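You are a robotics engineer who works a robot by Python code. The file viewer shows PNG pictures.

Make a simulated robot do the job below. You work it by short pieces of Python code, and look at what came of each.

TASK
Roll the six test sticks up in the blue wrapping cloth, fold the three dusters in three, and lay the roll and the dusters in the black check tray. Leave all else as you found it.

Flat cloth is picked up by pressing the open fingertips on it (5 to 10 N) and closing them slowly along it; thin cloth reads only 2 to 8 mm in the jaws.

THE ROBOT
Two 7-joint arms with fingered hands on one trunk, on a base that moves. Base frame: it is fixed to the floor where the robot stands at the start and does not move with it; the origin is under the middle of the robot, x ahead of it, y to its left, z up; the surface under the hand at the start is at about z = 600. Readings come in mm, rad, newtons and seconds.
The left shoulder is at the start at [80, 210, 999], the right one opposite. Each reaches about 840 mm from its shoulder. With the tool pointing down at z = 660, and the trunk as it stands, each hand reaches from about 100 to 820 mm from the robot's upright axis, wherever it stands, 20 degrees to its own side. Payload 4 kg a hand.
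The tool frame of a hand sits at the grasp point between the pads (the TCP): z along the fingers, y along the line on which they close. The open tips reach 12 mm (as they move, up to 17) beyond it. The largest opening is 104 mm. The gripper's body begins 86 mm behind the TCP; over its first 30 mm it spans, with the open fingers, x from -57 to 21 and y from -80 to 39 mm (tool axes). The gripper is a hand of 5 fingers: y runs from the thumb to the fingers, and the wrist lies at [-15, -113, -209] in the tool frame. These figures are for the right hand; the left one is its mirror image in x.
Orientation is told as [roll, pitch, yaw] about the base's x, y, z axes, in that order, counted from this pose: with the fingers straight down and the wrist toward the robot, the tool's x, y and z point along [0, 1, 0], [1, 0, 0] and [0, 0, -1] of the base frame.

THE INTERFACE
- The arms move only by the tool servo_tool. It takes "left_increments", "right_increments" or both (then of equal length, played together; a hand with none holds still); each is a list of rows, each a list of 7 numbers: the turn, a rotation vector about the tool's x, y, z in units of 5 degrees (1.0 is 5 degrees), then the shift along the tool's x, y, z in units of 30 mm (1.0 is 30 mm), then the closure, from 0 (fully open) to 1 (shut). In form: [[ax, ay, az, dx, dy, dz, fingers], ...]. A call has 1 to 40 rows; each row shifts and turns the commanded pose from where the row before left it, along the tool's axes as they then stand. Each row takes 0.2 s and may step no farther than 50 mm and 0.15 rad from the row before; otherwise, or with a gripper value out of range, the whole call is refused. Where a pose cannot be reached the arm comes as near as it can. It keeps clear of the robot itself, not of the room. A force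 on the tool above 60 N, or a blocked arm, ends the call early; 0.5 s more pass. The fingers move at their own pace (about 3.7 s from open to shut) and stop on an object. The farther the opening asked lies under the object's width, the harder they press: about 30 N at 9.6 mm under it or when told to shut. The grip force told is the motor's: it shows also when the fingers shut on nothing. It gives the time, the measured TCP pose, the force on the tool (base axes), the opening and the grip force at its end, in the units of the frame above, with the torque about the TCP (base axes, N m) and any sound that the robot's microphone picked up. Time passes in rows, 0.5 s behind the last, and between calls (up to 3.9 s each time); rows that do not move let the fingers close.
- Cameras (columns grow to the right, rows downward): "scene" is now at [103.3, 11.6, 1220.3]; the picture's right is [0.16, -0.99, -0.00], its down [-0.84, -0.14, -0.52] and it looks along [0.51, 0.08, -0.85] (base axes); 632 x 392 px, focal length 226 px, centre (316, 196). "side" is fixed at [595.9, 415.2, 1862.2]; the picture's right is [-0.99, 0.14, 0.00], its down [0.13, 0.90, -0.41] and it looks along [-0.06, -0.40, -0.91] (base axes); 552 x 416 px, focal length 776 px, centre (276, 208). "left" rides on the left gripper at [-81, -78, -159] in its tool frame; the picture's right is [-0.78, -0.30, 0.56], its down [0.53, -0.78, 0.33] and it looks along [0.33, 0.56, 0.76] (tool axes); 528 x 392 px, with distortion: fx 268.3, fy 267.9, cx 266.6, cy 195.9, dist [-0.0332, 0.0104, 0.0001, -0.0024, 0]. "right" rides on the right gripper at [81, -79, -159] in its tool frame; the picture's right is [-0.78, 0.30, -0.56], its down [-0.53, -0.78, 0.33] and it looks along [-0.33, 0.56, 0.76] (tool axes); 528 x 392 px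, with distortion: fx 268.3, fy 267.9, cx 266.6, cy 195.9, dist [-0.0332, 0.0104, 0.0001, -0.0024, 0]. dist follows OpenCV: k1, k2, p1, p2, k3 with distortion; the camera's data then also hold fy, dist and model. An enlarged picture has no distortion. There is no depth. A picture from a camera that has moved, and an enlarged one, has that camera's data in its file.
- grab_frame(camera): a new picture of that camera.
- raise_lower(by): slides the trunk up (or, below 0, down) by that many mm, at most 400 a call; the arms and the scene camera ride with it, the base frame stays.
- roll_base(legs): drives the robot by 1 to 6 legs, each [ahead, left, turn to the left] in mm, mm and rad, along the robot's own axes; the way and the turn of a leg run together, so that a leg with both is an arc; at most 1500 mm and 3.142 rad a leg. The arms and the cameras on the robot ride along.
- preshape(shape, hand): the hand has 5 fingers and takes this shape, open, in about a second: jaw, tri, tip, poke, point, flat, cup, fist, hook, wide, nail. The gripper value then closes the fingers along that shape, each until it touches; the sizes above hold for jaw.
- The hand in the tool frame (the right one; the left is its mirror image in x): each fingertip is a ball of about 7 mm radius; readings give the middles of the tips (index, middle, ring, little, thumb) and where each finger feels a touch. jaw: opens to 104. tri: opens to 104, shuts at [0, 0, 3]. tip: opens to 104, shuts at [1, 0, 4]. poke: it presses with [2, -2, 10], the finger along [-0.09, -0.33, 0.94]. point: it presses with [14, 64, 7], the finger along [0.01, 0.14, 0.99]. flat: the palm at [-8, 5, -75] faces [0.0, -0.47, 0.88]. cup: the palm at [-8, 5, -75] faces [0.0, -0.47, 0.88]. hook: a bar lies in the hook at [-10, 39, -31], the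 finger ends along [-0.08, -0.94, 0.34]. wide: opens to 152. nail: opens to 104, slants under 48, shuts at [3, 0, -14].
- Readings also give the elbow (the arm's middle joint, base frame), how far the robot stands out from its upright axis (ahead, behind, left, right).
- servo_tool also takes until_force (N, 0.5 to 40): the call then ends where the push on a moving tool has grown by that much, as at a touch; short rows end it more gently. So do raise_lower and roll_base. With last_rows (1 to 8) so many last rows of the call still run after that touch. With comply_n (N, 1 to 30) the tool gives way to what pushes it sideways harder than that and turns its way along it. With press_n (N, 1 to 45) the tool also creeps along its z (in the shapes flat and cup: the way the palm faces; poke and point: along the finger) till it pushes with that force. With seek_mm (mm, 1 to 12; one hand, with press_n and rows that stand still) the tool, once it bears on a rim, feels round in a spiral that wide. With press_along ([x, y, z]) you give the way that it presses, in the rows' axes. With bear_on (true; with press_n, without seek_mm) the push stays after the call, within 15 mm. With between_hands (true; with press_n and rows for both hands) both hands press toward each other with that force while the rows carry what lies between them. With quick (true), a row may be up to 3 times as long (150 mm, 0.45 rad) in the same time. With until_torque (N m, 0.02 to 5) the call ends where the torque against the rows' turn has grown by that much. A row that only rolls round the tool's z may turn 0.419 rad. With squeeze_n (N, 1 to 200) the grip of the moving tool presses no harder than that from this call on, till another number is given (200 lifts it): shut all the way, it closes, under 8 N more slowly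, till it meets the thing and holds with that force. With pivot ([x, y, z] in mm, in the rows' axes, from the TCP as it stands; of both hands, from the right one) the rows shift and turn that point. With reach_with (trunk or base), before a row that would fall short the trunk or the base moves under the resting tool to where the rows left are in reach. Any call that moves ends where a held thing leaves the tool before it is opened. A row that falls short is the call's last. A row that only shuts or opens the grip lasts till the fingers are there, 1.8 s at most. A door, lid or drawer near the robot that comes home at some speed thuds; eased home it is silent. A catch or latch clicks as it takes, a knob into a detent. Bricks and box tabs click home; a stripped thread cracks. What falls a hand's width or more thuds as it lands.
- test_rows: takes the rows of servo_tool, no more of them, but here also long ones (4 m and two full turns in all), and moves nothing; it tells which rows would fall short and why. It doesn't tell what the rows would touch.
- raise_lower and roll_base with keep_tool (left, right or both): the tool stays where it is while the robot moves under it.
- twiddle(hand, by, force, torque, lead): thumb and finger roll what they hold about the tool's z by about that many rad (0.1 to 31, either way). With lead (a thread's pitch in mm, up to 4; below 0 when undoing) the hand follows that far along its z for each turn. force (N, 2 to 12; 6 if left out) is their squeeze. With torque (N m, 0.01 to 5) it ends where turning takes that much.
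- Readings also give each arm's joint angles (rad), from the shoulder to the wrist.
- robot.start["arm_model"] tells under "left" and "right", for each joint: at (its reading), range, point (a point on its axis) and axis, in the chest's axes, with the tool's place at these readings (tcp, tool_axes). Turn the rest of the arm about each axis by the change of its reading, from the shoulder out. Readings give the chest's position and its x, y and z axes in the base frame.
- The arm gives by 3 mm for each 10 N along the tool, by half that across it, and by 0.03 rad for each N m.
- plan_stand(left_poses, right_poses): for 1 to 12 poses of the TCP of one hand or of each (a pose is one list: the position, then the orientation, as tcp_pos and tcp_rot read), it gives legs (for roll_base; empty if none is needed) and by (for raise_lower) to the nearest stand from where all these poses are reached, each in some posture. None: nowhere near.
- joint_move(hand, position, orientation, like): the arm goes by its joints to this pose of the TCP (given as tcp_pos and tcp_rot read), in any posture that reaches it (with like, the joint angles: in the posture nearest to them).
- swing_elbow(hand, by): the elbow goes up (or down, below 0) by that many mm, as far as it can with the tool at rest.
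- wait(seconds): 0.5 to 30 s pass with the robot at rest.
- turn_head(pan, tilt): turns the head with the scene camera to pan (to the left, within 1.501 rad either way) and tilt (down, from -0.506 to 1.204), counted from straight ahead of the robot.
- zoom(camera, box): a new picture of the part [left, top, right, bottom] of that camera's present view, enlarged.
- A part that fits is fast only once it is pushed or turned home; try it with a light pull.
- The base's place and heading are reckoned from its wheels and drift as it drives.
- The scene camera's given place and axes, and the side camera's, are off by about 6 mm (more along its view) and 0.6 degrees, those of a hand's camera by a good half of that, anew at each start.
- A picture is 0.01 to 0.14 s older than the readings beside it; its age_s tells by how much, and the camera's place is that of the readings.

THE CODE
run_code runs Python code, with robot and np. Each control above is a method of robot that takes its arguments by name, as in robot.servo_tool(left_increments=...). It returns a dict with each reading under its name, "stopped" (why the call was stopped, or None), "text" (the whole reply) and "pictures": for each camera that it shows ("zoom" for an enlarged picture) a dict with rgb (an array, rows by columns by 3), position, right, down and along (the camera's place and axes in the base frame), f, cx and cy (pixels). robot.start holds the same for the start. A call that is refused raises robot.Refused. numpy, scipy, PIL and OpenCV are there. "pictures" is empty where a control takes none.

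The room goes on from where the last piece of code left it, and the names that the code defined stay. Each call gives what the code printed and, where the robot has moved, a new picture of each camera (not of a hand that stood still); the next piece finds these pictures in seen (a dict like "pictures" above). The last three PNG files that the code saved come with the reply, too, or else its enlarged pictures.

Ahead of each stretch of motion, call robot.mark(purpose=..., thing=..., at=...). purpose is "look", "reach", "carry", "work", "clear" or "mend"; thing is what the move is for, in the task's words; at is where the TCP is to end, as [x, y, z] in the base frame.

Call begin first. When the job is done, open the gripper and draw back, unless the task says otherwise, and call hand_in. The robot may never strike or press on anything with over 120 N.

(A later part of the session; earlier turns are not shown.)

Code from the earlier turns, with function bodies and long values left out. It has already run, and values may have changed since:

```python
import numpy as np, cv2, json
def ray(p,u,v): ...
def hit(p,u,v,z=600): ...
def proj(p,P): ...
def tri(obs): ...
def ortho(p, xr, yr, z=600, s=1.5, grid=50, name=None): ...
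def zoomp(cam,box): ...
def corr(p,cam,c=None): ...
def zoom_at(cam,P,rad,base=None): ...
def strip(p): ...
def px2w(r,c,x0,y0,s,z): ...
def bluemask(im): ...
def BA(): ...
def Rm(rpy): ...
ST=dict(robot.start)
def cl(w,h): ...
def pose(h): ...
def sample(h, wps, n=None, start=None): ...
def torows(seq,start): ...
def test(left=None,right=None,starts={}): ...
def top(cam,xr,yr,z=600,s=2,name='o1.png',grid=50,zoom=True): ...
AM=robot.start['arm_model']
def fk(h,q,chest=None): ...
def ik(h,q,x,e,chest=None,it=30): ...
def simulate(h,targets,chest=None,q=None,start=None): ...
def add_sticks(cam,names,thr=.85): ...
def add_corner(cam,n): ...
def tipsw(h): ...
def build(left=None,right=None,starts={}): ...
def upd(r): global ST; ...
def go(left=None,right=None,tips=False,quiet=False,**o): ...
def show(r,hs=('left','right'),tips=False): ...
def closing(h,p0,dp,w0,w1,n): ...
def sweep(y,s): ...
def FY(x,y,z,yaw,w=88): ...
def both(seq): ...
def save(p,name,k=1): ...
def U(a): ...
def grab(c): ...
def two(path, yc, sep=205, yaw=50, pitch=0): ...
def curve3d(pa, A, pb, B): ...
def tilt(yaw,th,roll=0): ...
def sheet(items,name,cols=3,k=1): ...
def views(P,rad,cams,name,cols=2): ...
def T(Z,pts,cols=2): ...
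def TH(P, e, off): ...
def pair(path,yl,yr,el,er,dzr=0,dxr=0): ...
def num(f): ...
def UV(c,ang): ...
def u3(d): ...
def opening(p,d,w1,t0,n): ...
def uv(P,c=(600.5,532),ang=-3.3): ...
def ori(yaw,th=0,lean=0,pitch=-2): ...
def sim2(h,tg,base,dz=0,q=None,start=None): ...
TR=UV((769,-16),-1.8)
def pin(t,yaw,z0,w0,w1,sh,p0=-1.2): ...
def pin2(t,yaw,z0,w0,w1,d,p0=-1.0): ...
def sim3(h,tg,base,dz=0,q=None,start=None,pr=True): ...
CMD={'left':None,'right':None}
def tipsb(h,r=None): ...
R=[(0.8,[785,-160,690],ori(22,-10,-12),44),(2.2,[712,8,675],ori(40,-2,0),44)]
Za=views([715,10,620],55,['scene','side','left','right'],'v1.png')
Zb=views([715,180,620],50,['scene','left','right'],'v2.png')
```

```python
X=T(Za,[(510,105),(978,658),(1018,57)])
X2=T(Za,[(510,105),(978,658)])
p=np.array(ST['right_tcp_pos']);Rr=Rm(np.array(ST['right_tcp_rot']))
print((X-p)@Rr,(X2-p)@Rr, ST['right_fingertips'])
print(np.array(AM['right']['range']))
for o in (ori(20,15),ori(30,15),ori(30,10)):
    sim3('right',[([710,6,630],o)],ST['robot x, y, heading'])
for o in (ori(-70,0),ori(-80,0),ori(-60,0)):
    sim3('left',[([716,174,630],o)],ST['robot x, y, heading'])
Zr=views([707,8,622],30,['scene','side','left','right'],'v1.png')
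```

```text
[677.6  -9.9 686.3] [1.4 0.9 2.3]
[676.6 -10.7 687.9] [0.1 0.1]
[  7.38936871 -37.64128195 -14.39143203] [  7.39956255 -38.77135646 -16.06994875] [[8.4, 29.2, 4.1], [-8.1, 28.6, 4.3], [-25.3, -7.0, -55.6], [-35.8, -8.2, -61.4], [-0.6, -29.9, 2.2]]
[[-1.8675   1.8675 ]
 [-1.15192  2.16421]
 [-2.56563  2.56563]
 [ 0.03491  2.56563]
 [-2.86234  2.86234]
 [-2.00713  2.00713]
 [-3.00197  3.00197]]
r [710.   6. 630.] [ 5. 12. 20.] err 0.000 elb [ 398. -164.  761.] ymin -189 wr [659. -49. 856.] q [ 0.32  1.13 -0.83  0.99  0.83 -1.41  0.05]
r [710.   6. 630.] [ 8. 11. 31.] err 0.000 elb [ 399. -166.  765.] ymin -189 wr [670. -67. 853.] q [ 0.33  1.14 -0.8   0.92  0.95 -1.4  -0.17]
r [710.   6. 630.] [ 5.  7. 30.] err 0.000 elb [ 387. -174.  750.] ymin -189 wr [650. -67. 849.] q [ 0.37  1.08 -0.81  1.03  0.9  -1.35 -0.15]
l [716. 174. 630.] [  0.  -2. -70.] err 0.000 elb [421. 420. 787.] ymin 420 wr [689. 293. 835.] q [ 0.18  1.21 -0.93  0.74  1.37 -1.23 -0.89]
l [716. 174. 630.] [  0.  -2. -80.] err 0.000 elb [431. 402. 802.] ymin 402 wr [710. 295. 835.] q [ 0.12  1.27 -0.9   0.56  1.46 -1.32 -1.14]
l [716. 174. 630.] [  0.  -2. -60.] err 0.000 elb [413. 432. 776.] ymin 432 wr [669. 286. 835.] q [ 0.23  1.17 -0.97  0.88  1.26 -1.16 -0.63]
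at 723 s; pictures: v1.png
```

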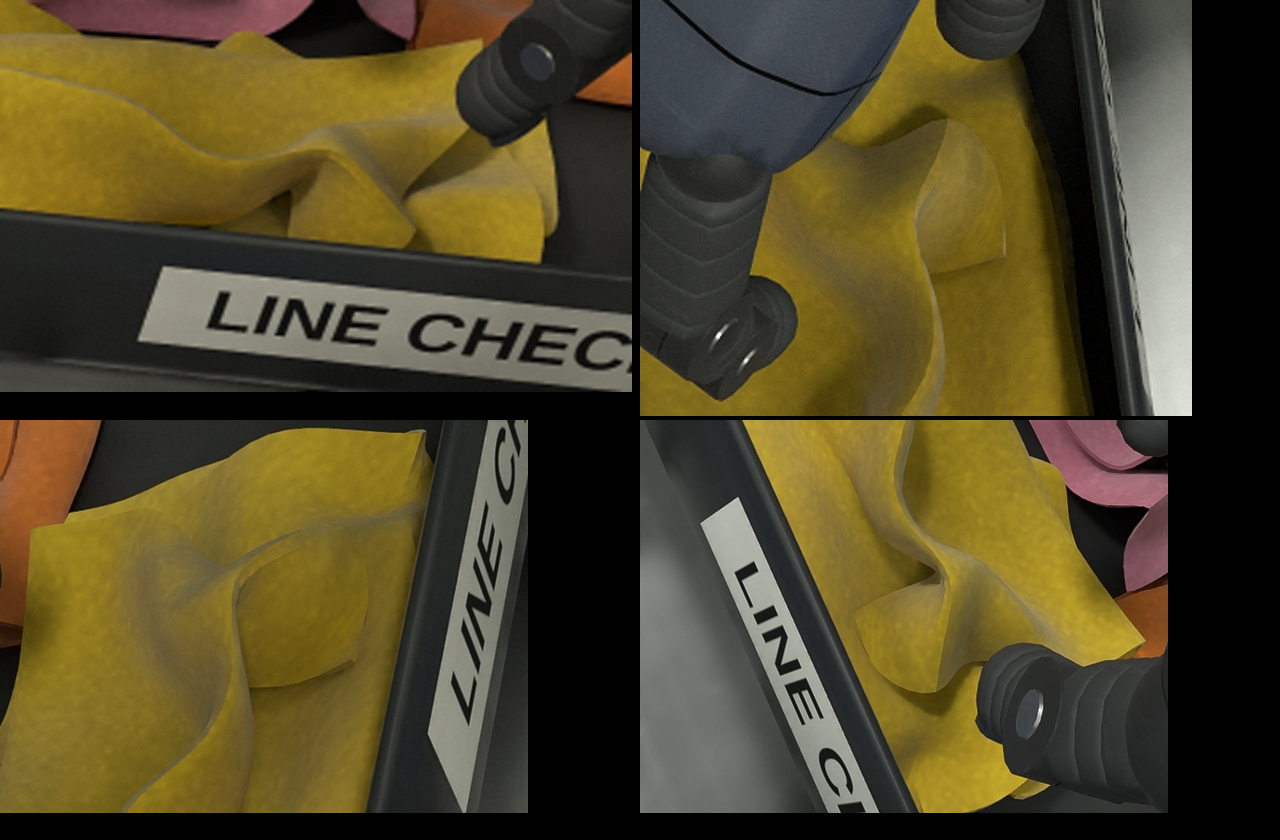

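```python
robot.mark(purpose='reach',thing='yellow duster',at=[714,10,627])
oR=ori(25,12); oL=ori(-68,0)
L=[(0.8,[714,175,655],oL,34),(1.6,[714,175,629],oL,34)]
R=[(0.8,[714,10.5,655],oR,26),(1.6,[714,10.5,627],oR,26)]
t=test(L,R,CMD)
r=go(L,R,tips=True)
print(tipsb('left')[[0,1,4]],tipsb('right')[[0,1,4]])
Zr=[zoom_at('left',[714,175,625],45),zoom_at('right',[712,10,625],45),zoom_at('right',[714,175,625],45),zoom_at('left',[712,10,625],45)]
sheet([z for z in Zr if z is not None],'v1.png',2)
```

```text
every row is in reach
left fingertips at the last pose, as now bent (base frame): [[717.0, 144.0, 626.0], [734.0, 151.0, 626.0], [734.0, 193.0, 683.0], [744.0, 199.0, 690.0], [703.0, 203.0, 625.0]]
right fingertips at the last pose, as now bent (base frame): [[735.0, 32.0, 619.0], [742.0, 17.0, 618.0], [728.0, -15.0, 680.0], [733.0, -25.0, 686.0], [687.0, -1.0, 629.0]]
t 725.2 stopped None
  left [713.9, 175.3, 628.9] [  0.   -2.2 -68. ] err [-0.1  0.3 -0.1] F [0.2, -2.1, 0.8] w 34.0 gf 0.1 touch None
   tips [[-9.5, 24.3, 4.2], [0.7, -25.4, 3.4]] j [0.206, 1.187, -0.922, 0.805, 1.328, -1.227, -0.824] elb [415.0, 426.0, 779.0]
  right [713.6, 11.4, 626.8] [ 5.1  9.  25.2] err [-0.4  0.9 -0.2] F [-1.7, -1.1, 1.6] w 25.1 gf 0.0 touch None
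   tips [[7.9, 19.9, 4.9], [1.0, -20.2, 3.4]] j [0.337, 1.096, -0.812, 1.016, 0.845, -1.367, -0.038] elb [392.0, -165.0, 753.0]
[[714.2 149.1 625.6]
 [730.8 156.  626.4]
 [705.1 199.  624.5]] [[727.3  27.  619.6]
 [734.   12.7 619. ]
 [694.5   3.9 626.7]]
at 725 s; pictures: scene, right, left, side, v1.png
```

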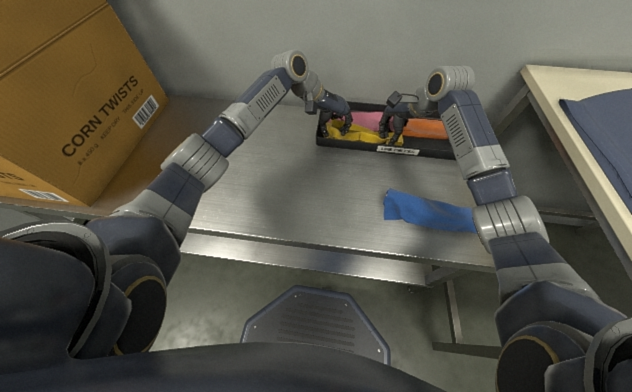

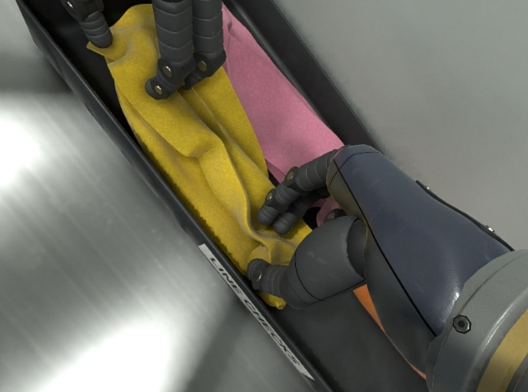

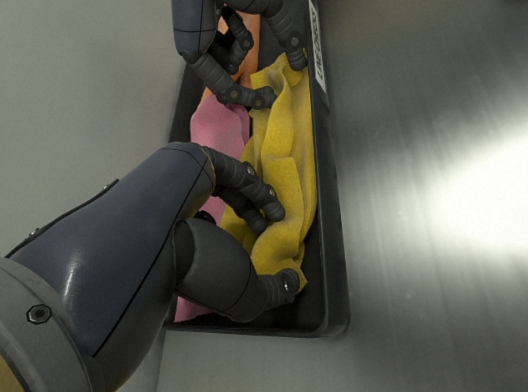

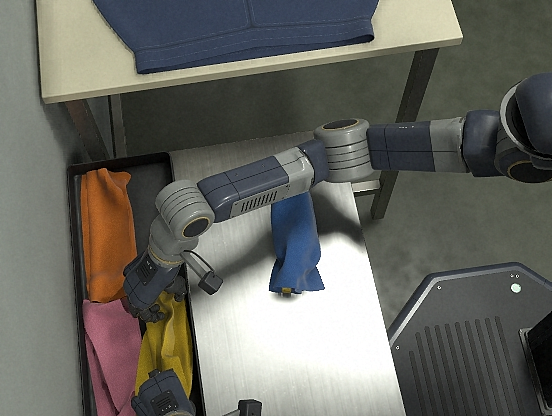

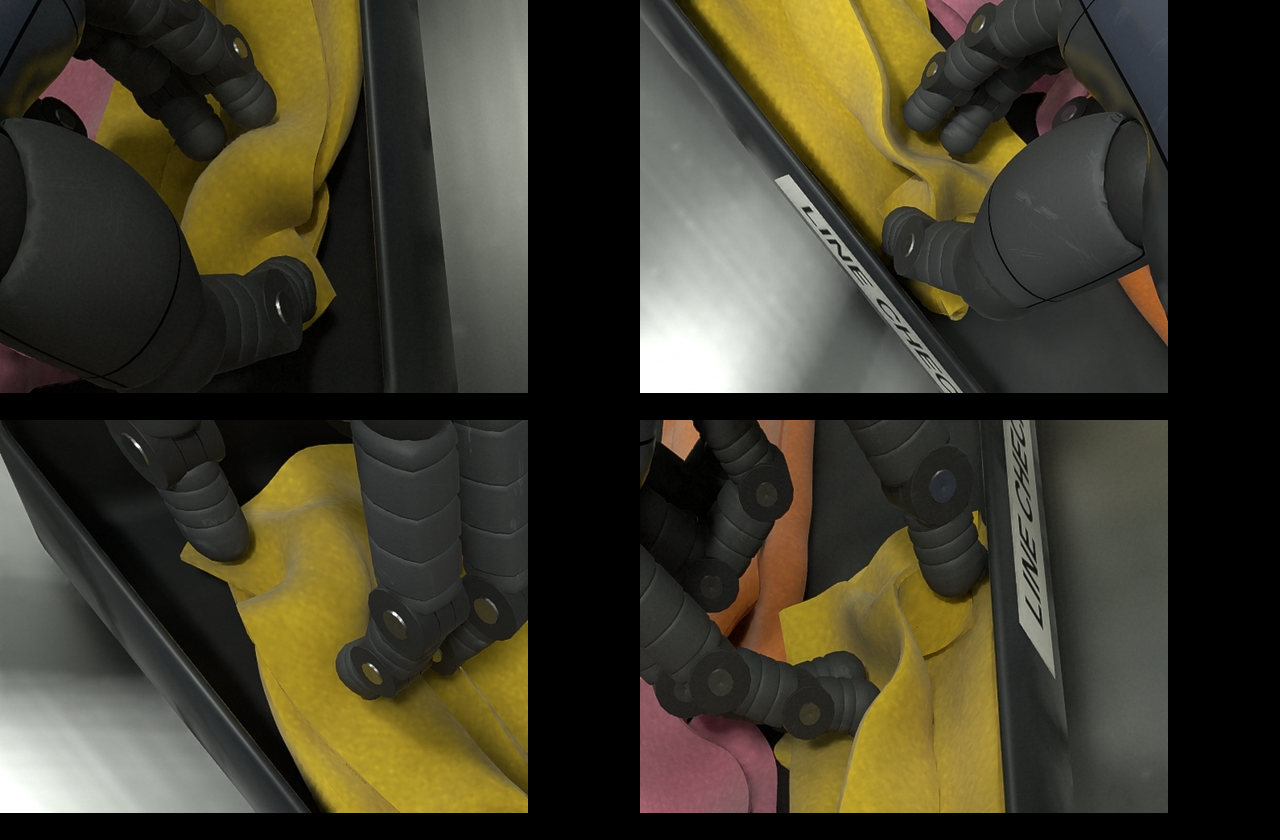

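```python
L=[(0.4,[713,176,626],None,28),(0.8,[713,176,625],None,16),(1.2,[713,176,625],None,4),(1.6,[713,176,625],None,0),(2.0,None,None,0)]
R=[(0.4,[712,9.5,626],ori(25,7),20),(0.8,[710,8.5,625],ori(25,4),10),(1.2,[709,8,625],ori(25,3),0),(2.0,None,None,0)]
r=go(L,R,tips=True,squeeze_n=13)
Zr=[zoom_at('left',[714,175,625],45),zoom_at('right',[712,10,625],45),zoom_at('right',[714,175,625],45),zoom_at('left',[712,10,625],45)]
sheet([z for z in Zr if z is not None],'v1.png',2)
```

```text
t 727.7 stopped None
  left [713.3, 175.9, 624.8] [  0.   -2.2 -68. ] err [ 0.3 -0.1 -0.2] F [-0.9, -1.6, 1.4] w 8.1 gf 13.0 touch None
   tips [[-9.3, 8.5, 3.6], [-1.5, -5.4, -0.1]] j [0.208, 1.18, -0.922, 0.808, 1.326, -1.222, -0.827] elb [414.0, 426.0, 776.0]
  right [709.1, 9.1, 625.0] [ 1.4  0.6 25. ] err [0.1 1.1 0. ] F [-0.7, 1.5, -0.8] w 5.9 gf 13.1 touch None
   tips [[8.3, 8.2, 4.3], [1.4, -6.3, 1.3]] j [0.438, 0.99, -0.867, 1.225, 0.766, -1.262, -0.007] elb [365.0, -183.0, 726.0]
at 728 s; pictures: scene, right, left, side, v1.png
```

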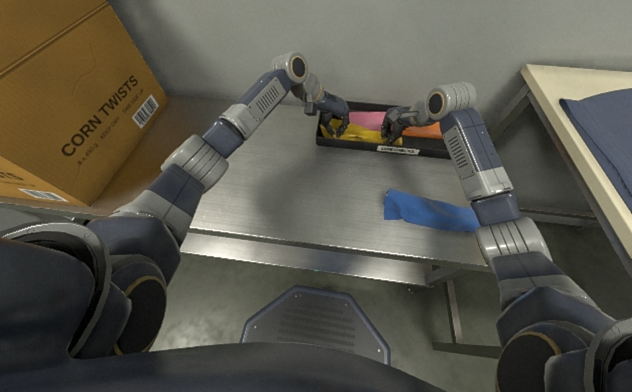

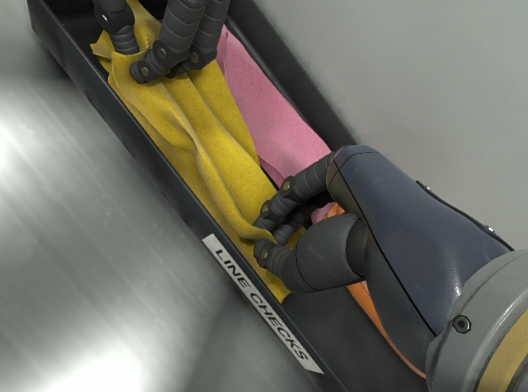

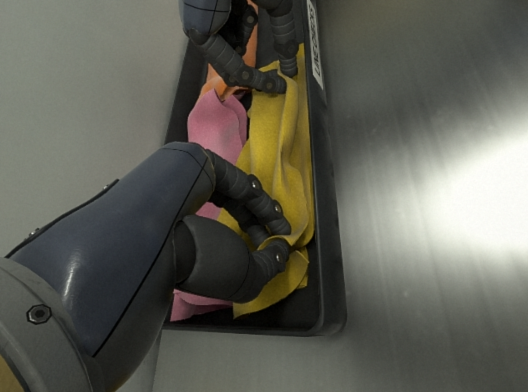

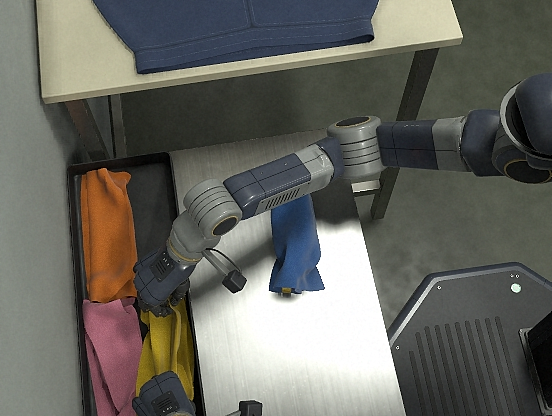

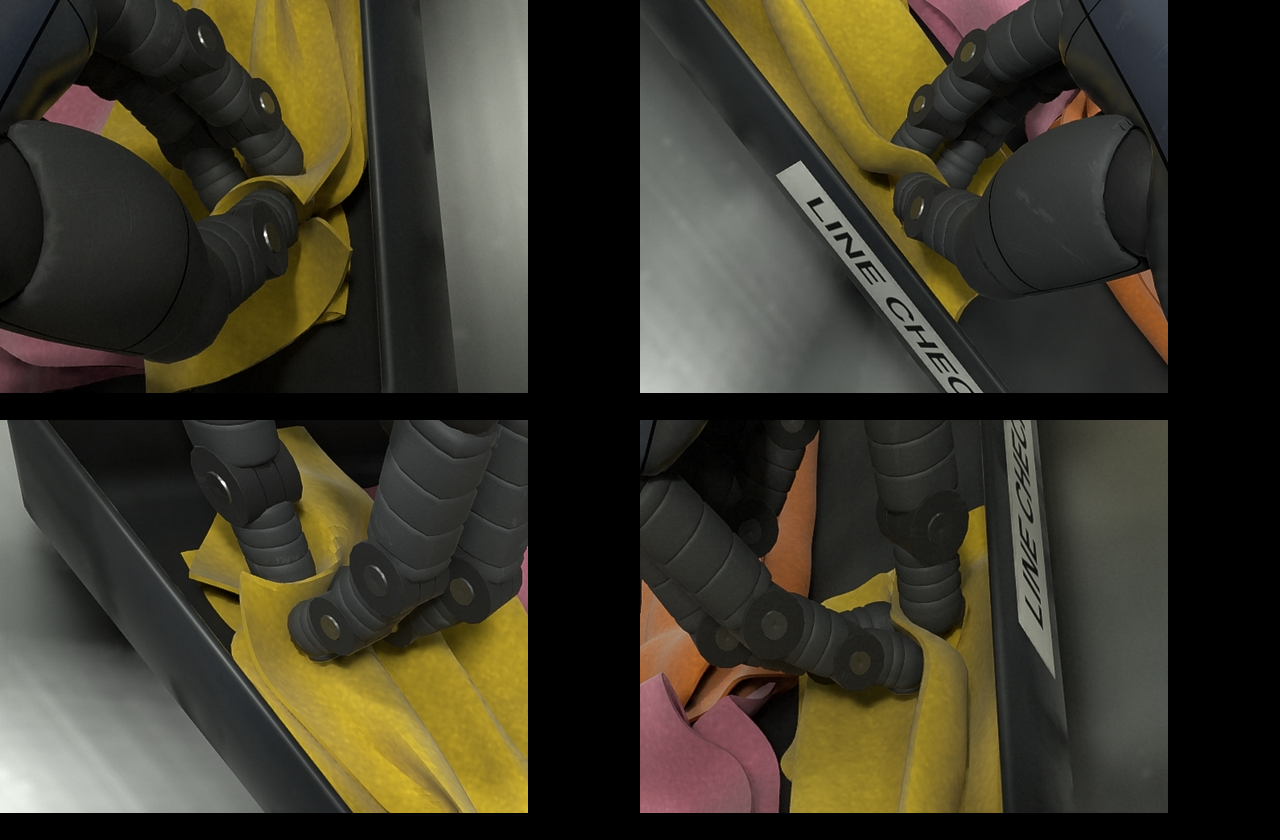

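```python
robot.mark(purpose='mend',thing='yellow duster',at=[720,8,750])
L=[(0.8,[716,177,665],ori(-62,0),None),(2.0,[722,184,750],ori(-48,0),None)]
R=[(0.8,[713,8,665],ori(30,2),None),(2.0,[724,6,750],ori(42,0),None)]
r=go(L,R,tips=True)
Z=views([720,95,680],130,['scene','side','left','right'],'v1.png')
```

```text
t 730.1 stopped None
  left [722.6, 184.5, 749.7] [ -0.2  -2.3 -48.2] err [ 0.6  0.5 -0.3] F [0.2, -4.2, -1.1] w 3.5 gf 12.5 touch None
   tips [[-9.2, 8.1, 3.7], [0.6, -4.2, 0.8]] j [0.26, 1.367, -0.923, 1.005, 1.197, -1.307, -0.267] elb [428.0, 445.0, 830.0]
  right [724.0, 8.2, 750.3] [ 0.1 -1.9 42.1] err [-0.   2.2  0.3] F [-1.7, 1.8, -1.6] w 3.8 gf 13.4 touch None
   tips [[9.5, 8.1, 3.7], [2.3, -5.4, 2.2]] j [0.394, 1.276, -0.744, 1.079, 1.07, -1.433, -0.335] elb [407.0, -187.0, 801.0]
at 730 s; pictures: scene, right, left, side, v1.png
```

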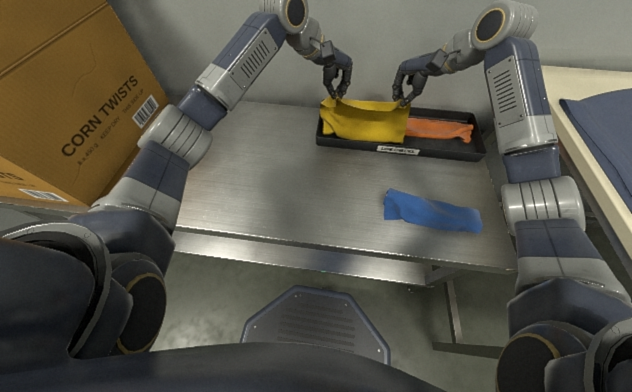

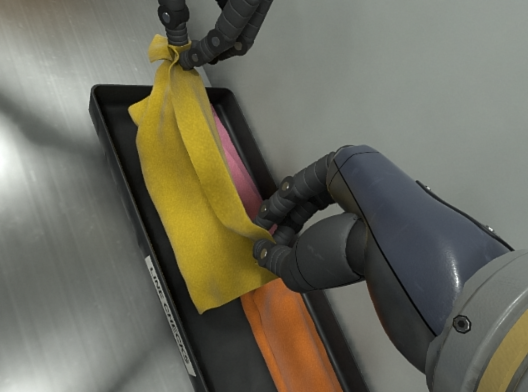

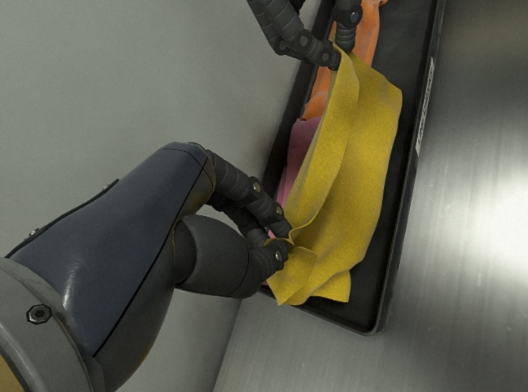

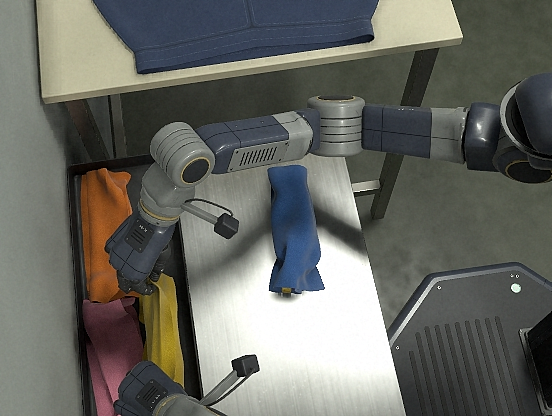

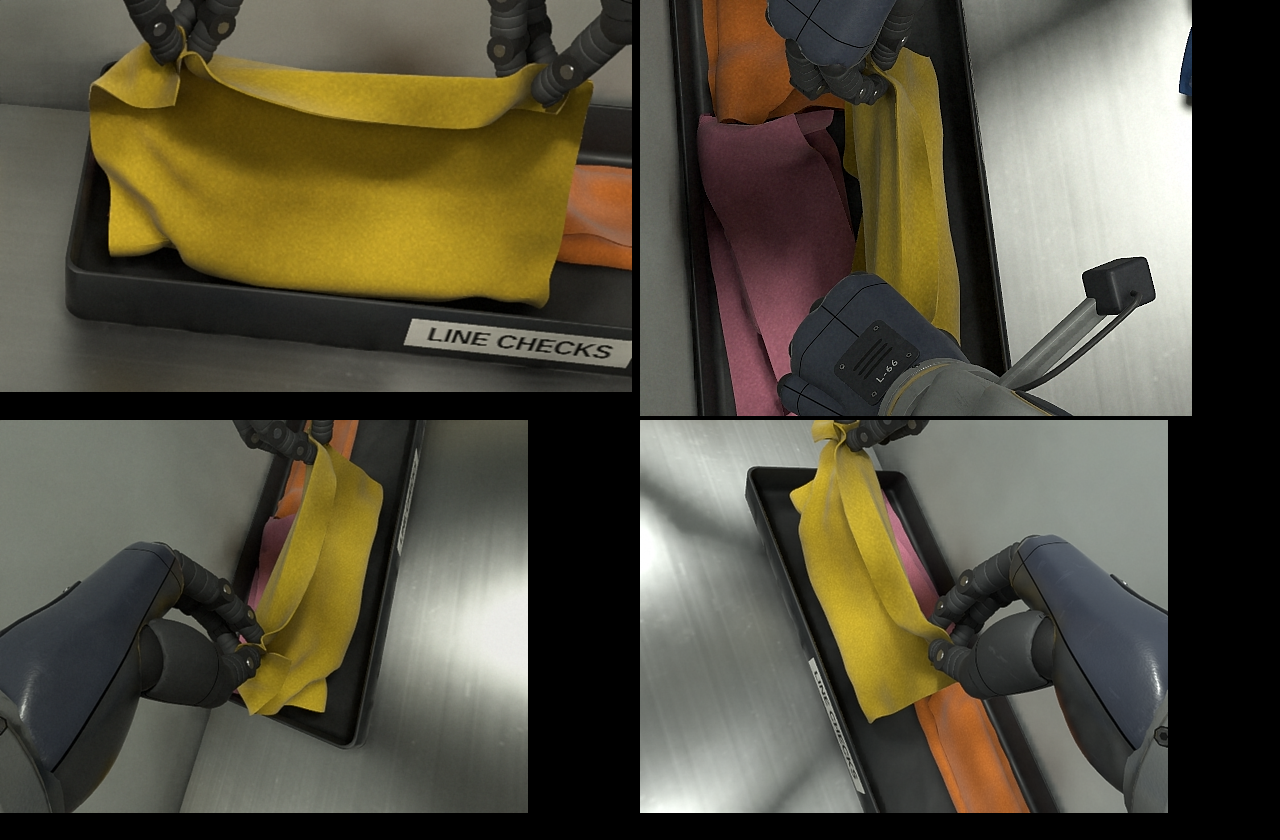

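```python
L=[(1.8,[742,187,848],ori(-46,-6),None)]
R=[(1.8,[747,4,848],ori(44,-6),None)]
t=test(L,R,CMD)
r=go(L,R,tips=True)
Z=views([735,95,720],150,['scene','side','left','right'],'v1.png')
```

```text
every row is in reach
left fingertips at the last pose, as now bent (base frame): [[741.0, 176.0, 844.0], [754.0, 189.0, 846.0], [748.0, 210.0, 914.0], [756.0, 219.0, 920.0], [739.0, 191.0, 846.0]]
right fingertips at the last pose, as now bent (base frame): [[746.0, 18.0, 844.0], [759.0, 3.0, 846.0], [753.0, -17.0, 914.0], [760.0, -26.0, 920.0], [741.0, 3.0, 845.0]]
t 732.5 stopped None
  left [741.8, 186.9, 848.0] [  4.1  -6.4 -46. ] err [-0.2 -0.1  0. ] F [0.1, -5.4, 0.3] w 1.4 gf 13.9 touch None
   tips [[-10.1, 8.3, 4.8], [-1.0, -3.0, 2.7]] j [0.227, 1.557, -0.871, 0.934, 1.199, -1.349, -0.237] elb [439.0, 436.0, 885.0]
  right [746.7, 7.1, 848.6] [-4.1 -6.2 44.6] err [-0.3  3.1  0.6] F [-1.6, 4.3, -0.4] w 3.8 gf 12.9 touch None
   tips [[10.8, 8.8, 4.2], [2.3, -5.4, 2.2]] j [0.337, 1.485, -0.658, 0.939, 1.107, -1.475, -0.412] elb [427.0, -176.0, 861.0]
at 734 s; pictures: scene, right, left, side, v1.png
```

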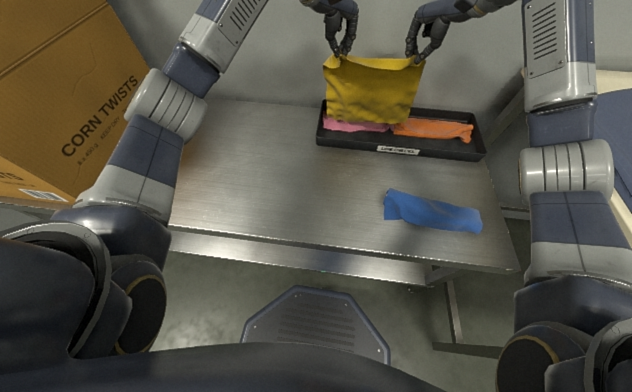

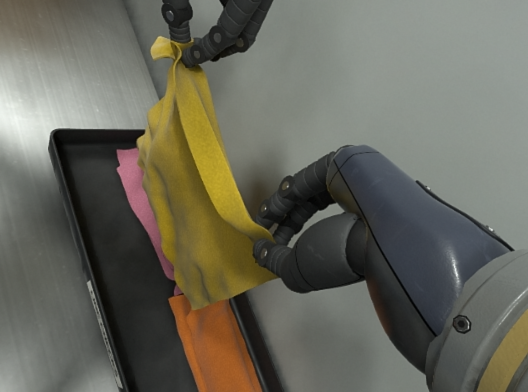

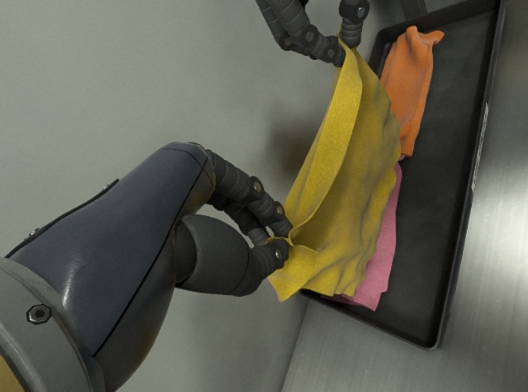

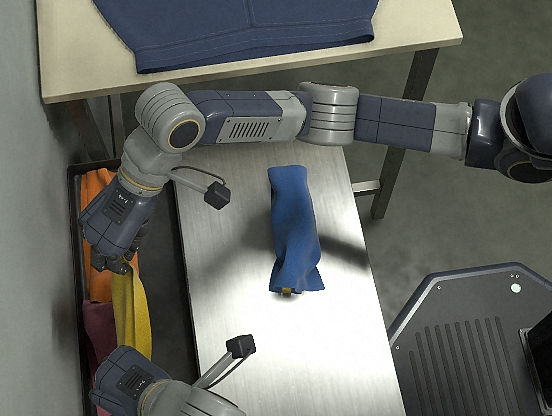

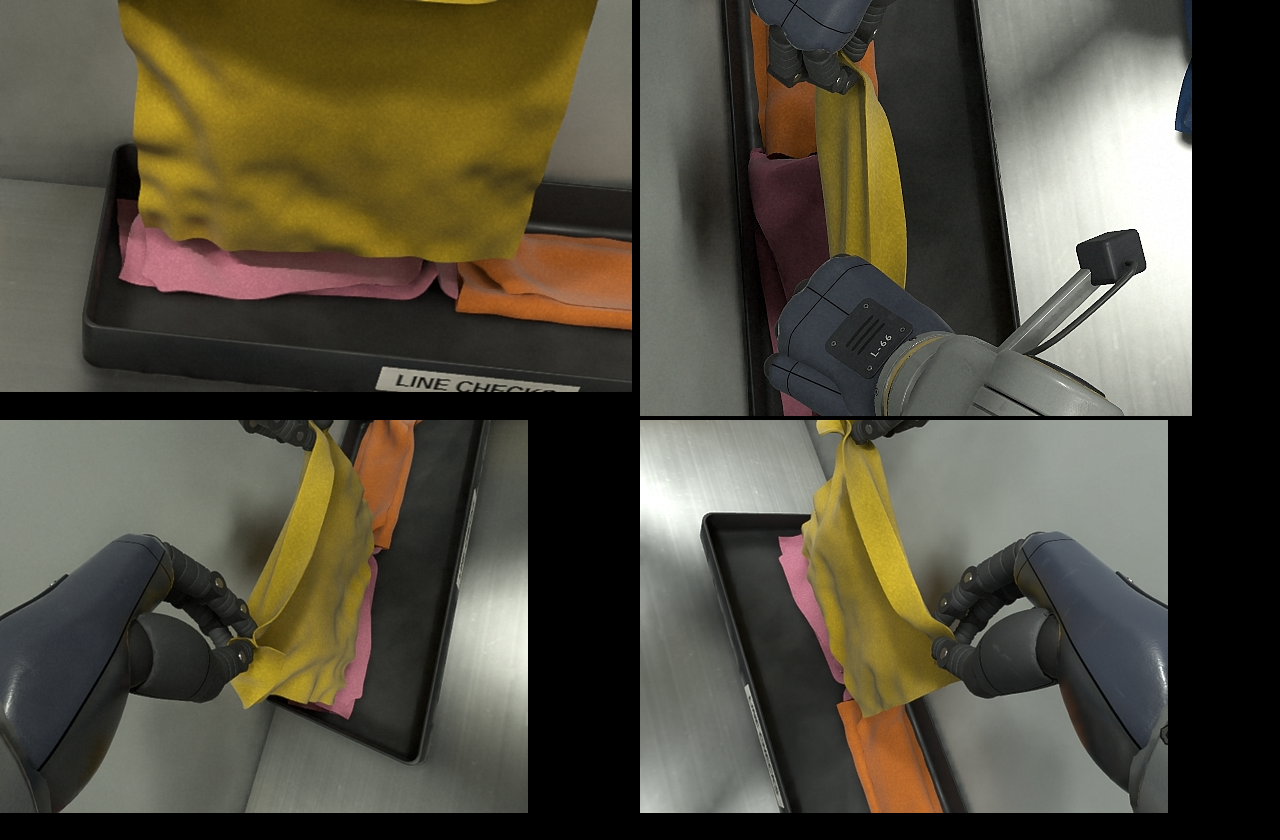

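```python
print('BR'); T(Z,[(514,262),(864,717)])
print('BL'); T(Z,[(139,222),(335,707)])
Zh=views([735,95,830],120,['scene','side','left','right'],'v2.png')
Zb=views([745,95,630],135,['scene','side','left','right'],'v1.png')
q=top('scene',(660,880),(-60,260),z=608,s=3,name='o1.png')
```

```text
BR
[772.  -39.8 642.5] [1.8 1.8]
BL
[747.9 204.5 658.9] [1.4 1.4]
at 734 s; pictures: v2.png, v1.png, o1.png
```

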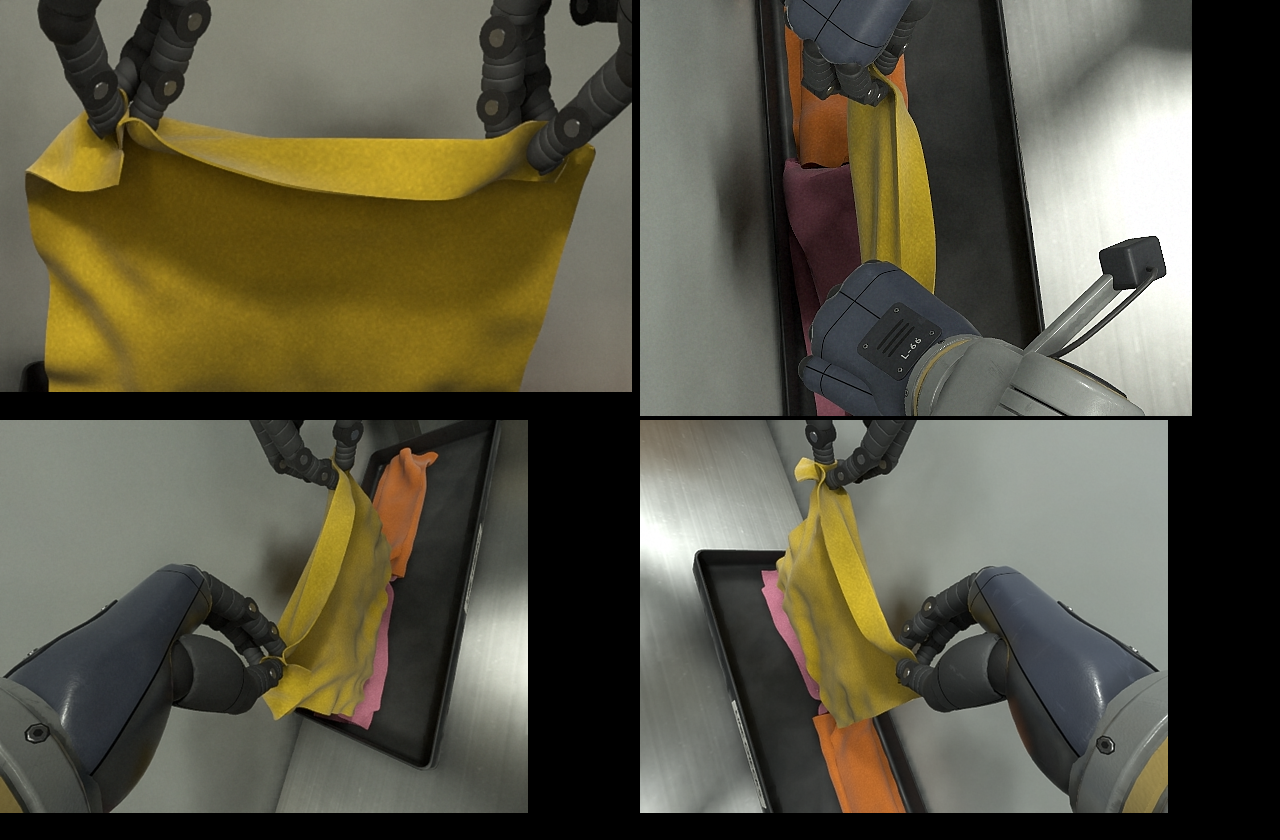

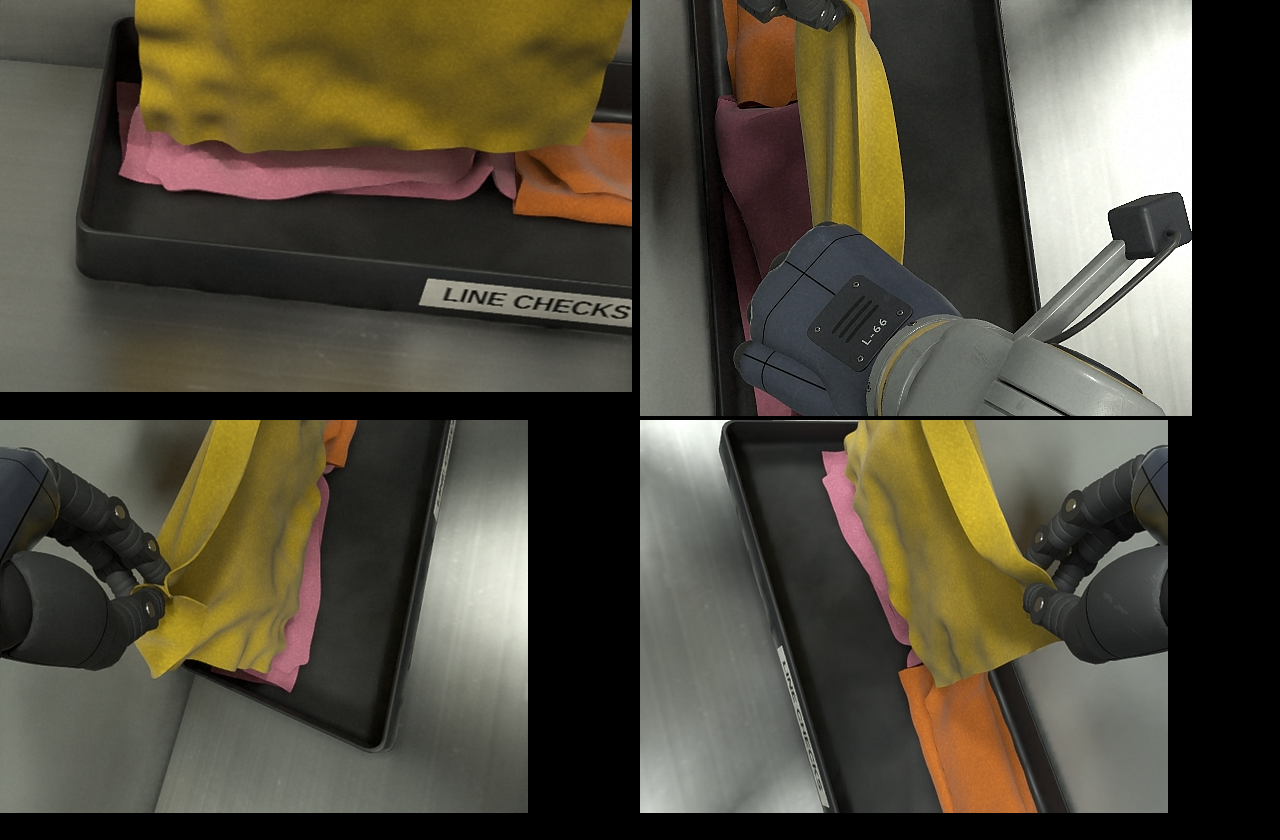

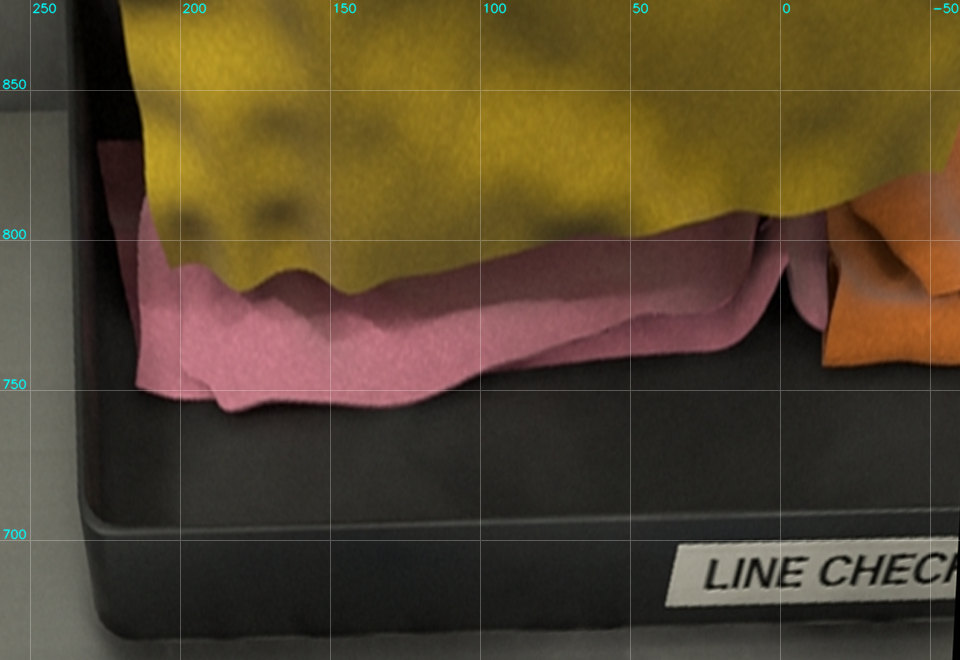

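```python
def cv(Z,A,B,n=6,cols=2):
    # A,B polylines in sheet px; returns 3D points for samples of A matched on B
    def dens(P,m):
        P=np.array(P,float); s=np.r_[0,np.cumsum(np.linalg.norm(np.diff(P,axis=0),axis=1))]
        t=np.linspace(0,s[-1],m); return np.c_[np.interp(t,s,P[:,0]),np.interp(t,s,P[:,1])]
    def rr(u,v): return ray(Z[int(v//420)*cols+int(u//640)],u%640,v%420)
    RB=[rr(*b) for b in dens(B,200)]; out=[]
    for a in dens(A,n):
        o,d=rr(*a); d=d/np.linalg.norm(d); best=None
        for o2,d2 in RB:
            d2=d2/np.linalg.norm(d2); M=np.array([d,-d2]).T; t=np.linalg.lstsq(M,o2-o,rcond=None)[0]
            p,q=o+t[0]*d,o2+t[1]*d2; e=np.linalg.norm(p-q)
            if best is None or e<best[0]: best=(e,(p+q)/2)
        out.append(best[1]); print(best[1].round(1),round(best[0],1))
    return np.array(out)
print('hem edge'); cv(Zh,[(160,148),(220,172),(300,189),(420,199),(470,195),(520,180)],[(895,95),(915,130),(930,185),(936,240),(934,292)],7)
print('hem edge (right cam)'); cv(Zh,[(160,148),(220,172),(300,189),(420,199),(470,195),(520,180)],[(820,490),(826,520),(843,570),(866,625),(882,645),(900,655)],7)
print('crease'); cv(Zh,[(170,135),(270,139),(400,139),(490,138)],[(826,485),(845,525),(870,590),(890,632)],5)
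print('bottom'); cv(Zb,[(146,130),(175,143),(240,151),(350,150),(480,151),(582,146)],[(848,440),(855,495),(875,535),(890,600),(915,655),(938,687)],7)
print('right edge'); cv(Zh,[(594,150),(575,210),(545,300),(521,390)],[(925,695),(900,703),(870,717),(841,727)],5)
```

```text
hem edge
[721.7 160.5 842.2] 6.3
[721.4 138.3 834.2] 0.1
[720.3 112.1 831.9] 0.3
[721.3  86.2 830.4] 0.1
[726.3  59.8 828.1] 0.3
[735.1  33.  826.6] 0.0
[738.9  16.9 831.2] 14.0
hem edge (right cam)
[729.6 163.7 837.1] 0.2
[731.6 137.9 828.8] 0.1
[734.1 111.3 824.5] 0.2
[736.6  84.3 822.1] 0.1
[738.5  57.7 821.6] 0.2
[749.7  29.9 818.7] 0.1
[751.3  11.5 830. ] 9.4
crease
[737.6 160.3 838.6] 0.0
[740.6 126.1 838.9] 0.0
[737.1  93.1 843.5] 0.1
[734.5  60.9 847.8] 0.0
[732.1  30.8 853.1] 2.3
bottom
[770.6 202.1 625.8] 0.3
[764.4 160.4 624.2] 0.1
[772.  118.1 621.9] 0.5
[764.1  78.1 634.9] 0.4
[758.4  39.7 645.3] 0.2
[7.619e+02 4.000e-01 6.487e+02] 0.2
[773.5 -39.  647.7] 2.3
right edge
[757.1 -20.3 839. ] 1.1
[755.8 -21.7 814.3] 0.0
[759.3 -25.  784.6] 0.1
[761.3 -28.9 752.9] 0.0
[746.1 -28.8 729.8] 0.0
at 734 s; pictures: none, as the robot has not moved
```

```python
Zl=views([752,195,655],40,['scene','left','right'],'v1.png')
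Zr=views([768,-25,650],40,['scene','side','left','right'],'v2.png')
```

```text
at 734 s; pictures: v1.png, v2.png
```

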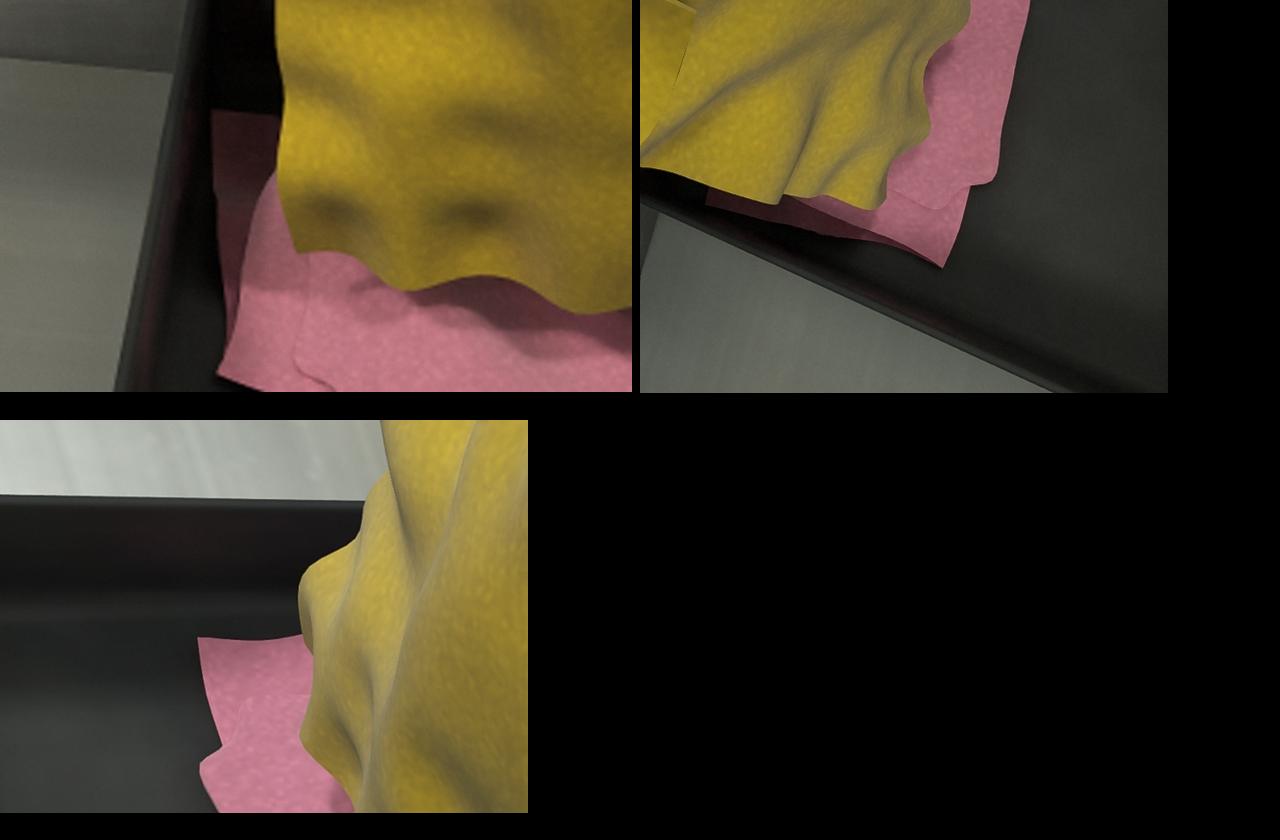

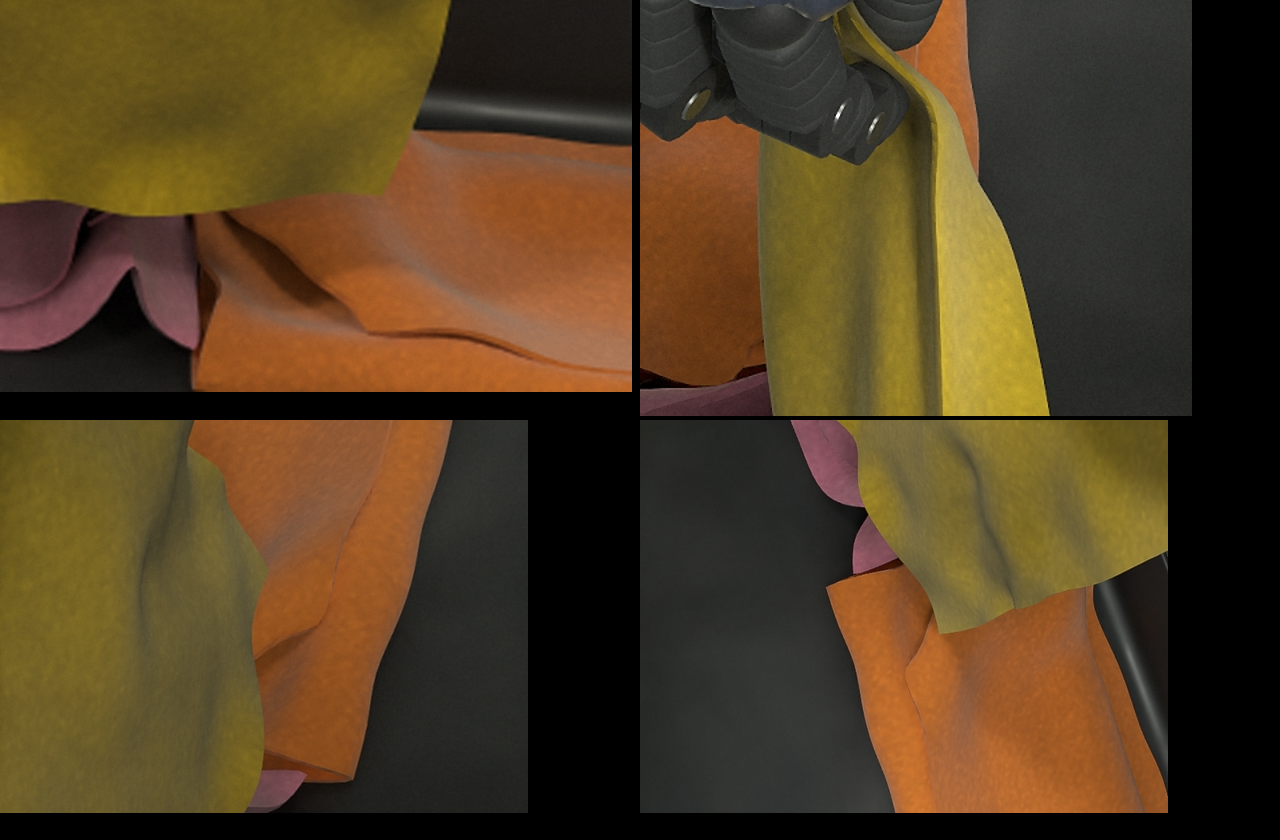

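```python
robot.mark(purpose='work',thing='yellow duster',at=[690,7,752])
L=[(1.0,[732,185,826],ori(-46,-4),None),(2.6,[686,185,764],ori(-46,0),None)]
R=[(1.0,[738,7,814],ori(44,-4),None),(2.6,[692,7,752],ori(44,0),None)]
t=test(L,R,CMD)
r=go(L,R,tips=True)
Z=views([725,95,650],140,['scene','side','left','right'],'v1.png')
```

```text
every row is in reach
left fingertips at the last pose, as now bent (base frame): [[684.0, 173.0, 760.0], [697.0, 187.0, 761.0], [700.0, 208.0, 829.0], [707.0, 217.0, 834.0], [682.0, 188.0, 761.0]]
right fingertips at the last pose, as now bent (base frame): [[691.0, 22.0, 748.0], [704.0, 6.0, 749.0], [705.0, -14.0, 817.0], [712.0, -24.0, 822.0], [686.0, 5.0, 750.0]]
t 737.0 stopped None
  left [686.2, 185.2, 764.1] [  0.   -1.9 -45.9] err [0.2 0.2 0.1] F [0.3, -2.7, -0.1] w 1.4 gf 12.8 touch None
   tips [[-8.3, 8.1, 3.5], [-1.0, -3.0, 2.7]] j [0.332, 1.351, -0.944, 1.215, 1.164, -1.37, -0.098] elb [420.0, 464.0, 825.0]
  right [692.3, 8.1, 752.1] [-0.1 -2.  44. ] err [0.3 1.1 0.1] F [-1.7, 1.5, 1.5] w 3.8 gf 13.5 touch None
   tips [[9.5, 7.0, 3.8], [2.3, -5.4, 2.2]] j [0.445, 1.218, -0.733, 1.236, 1.066, -1.497, -0.302] elb [394.0, -197.0, 785.0]
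at 737 s; pictures: scene, right, left, side, v1.png
```

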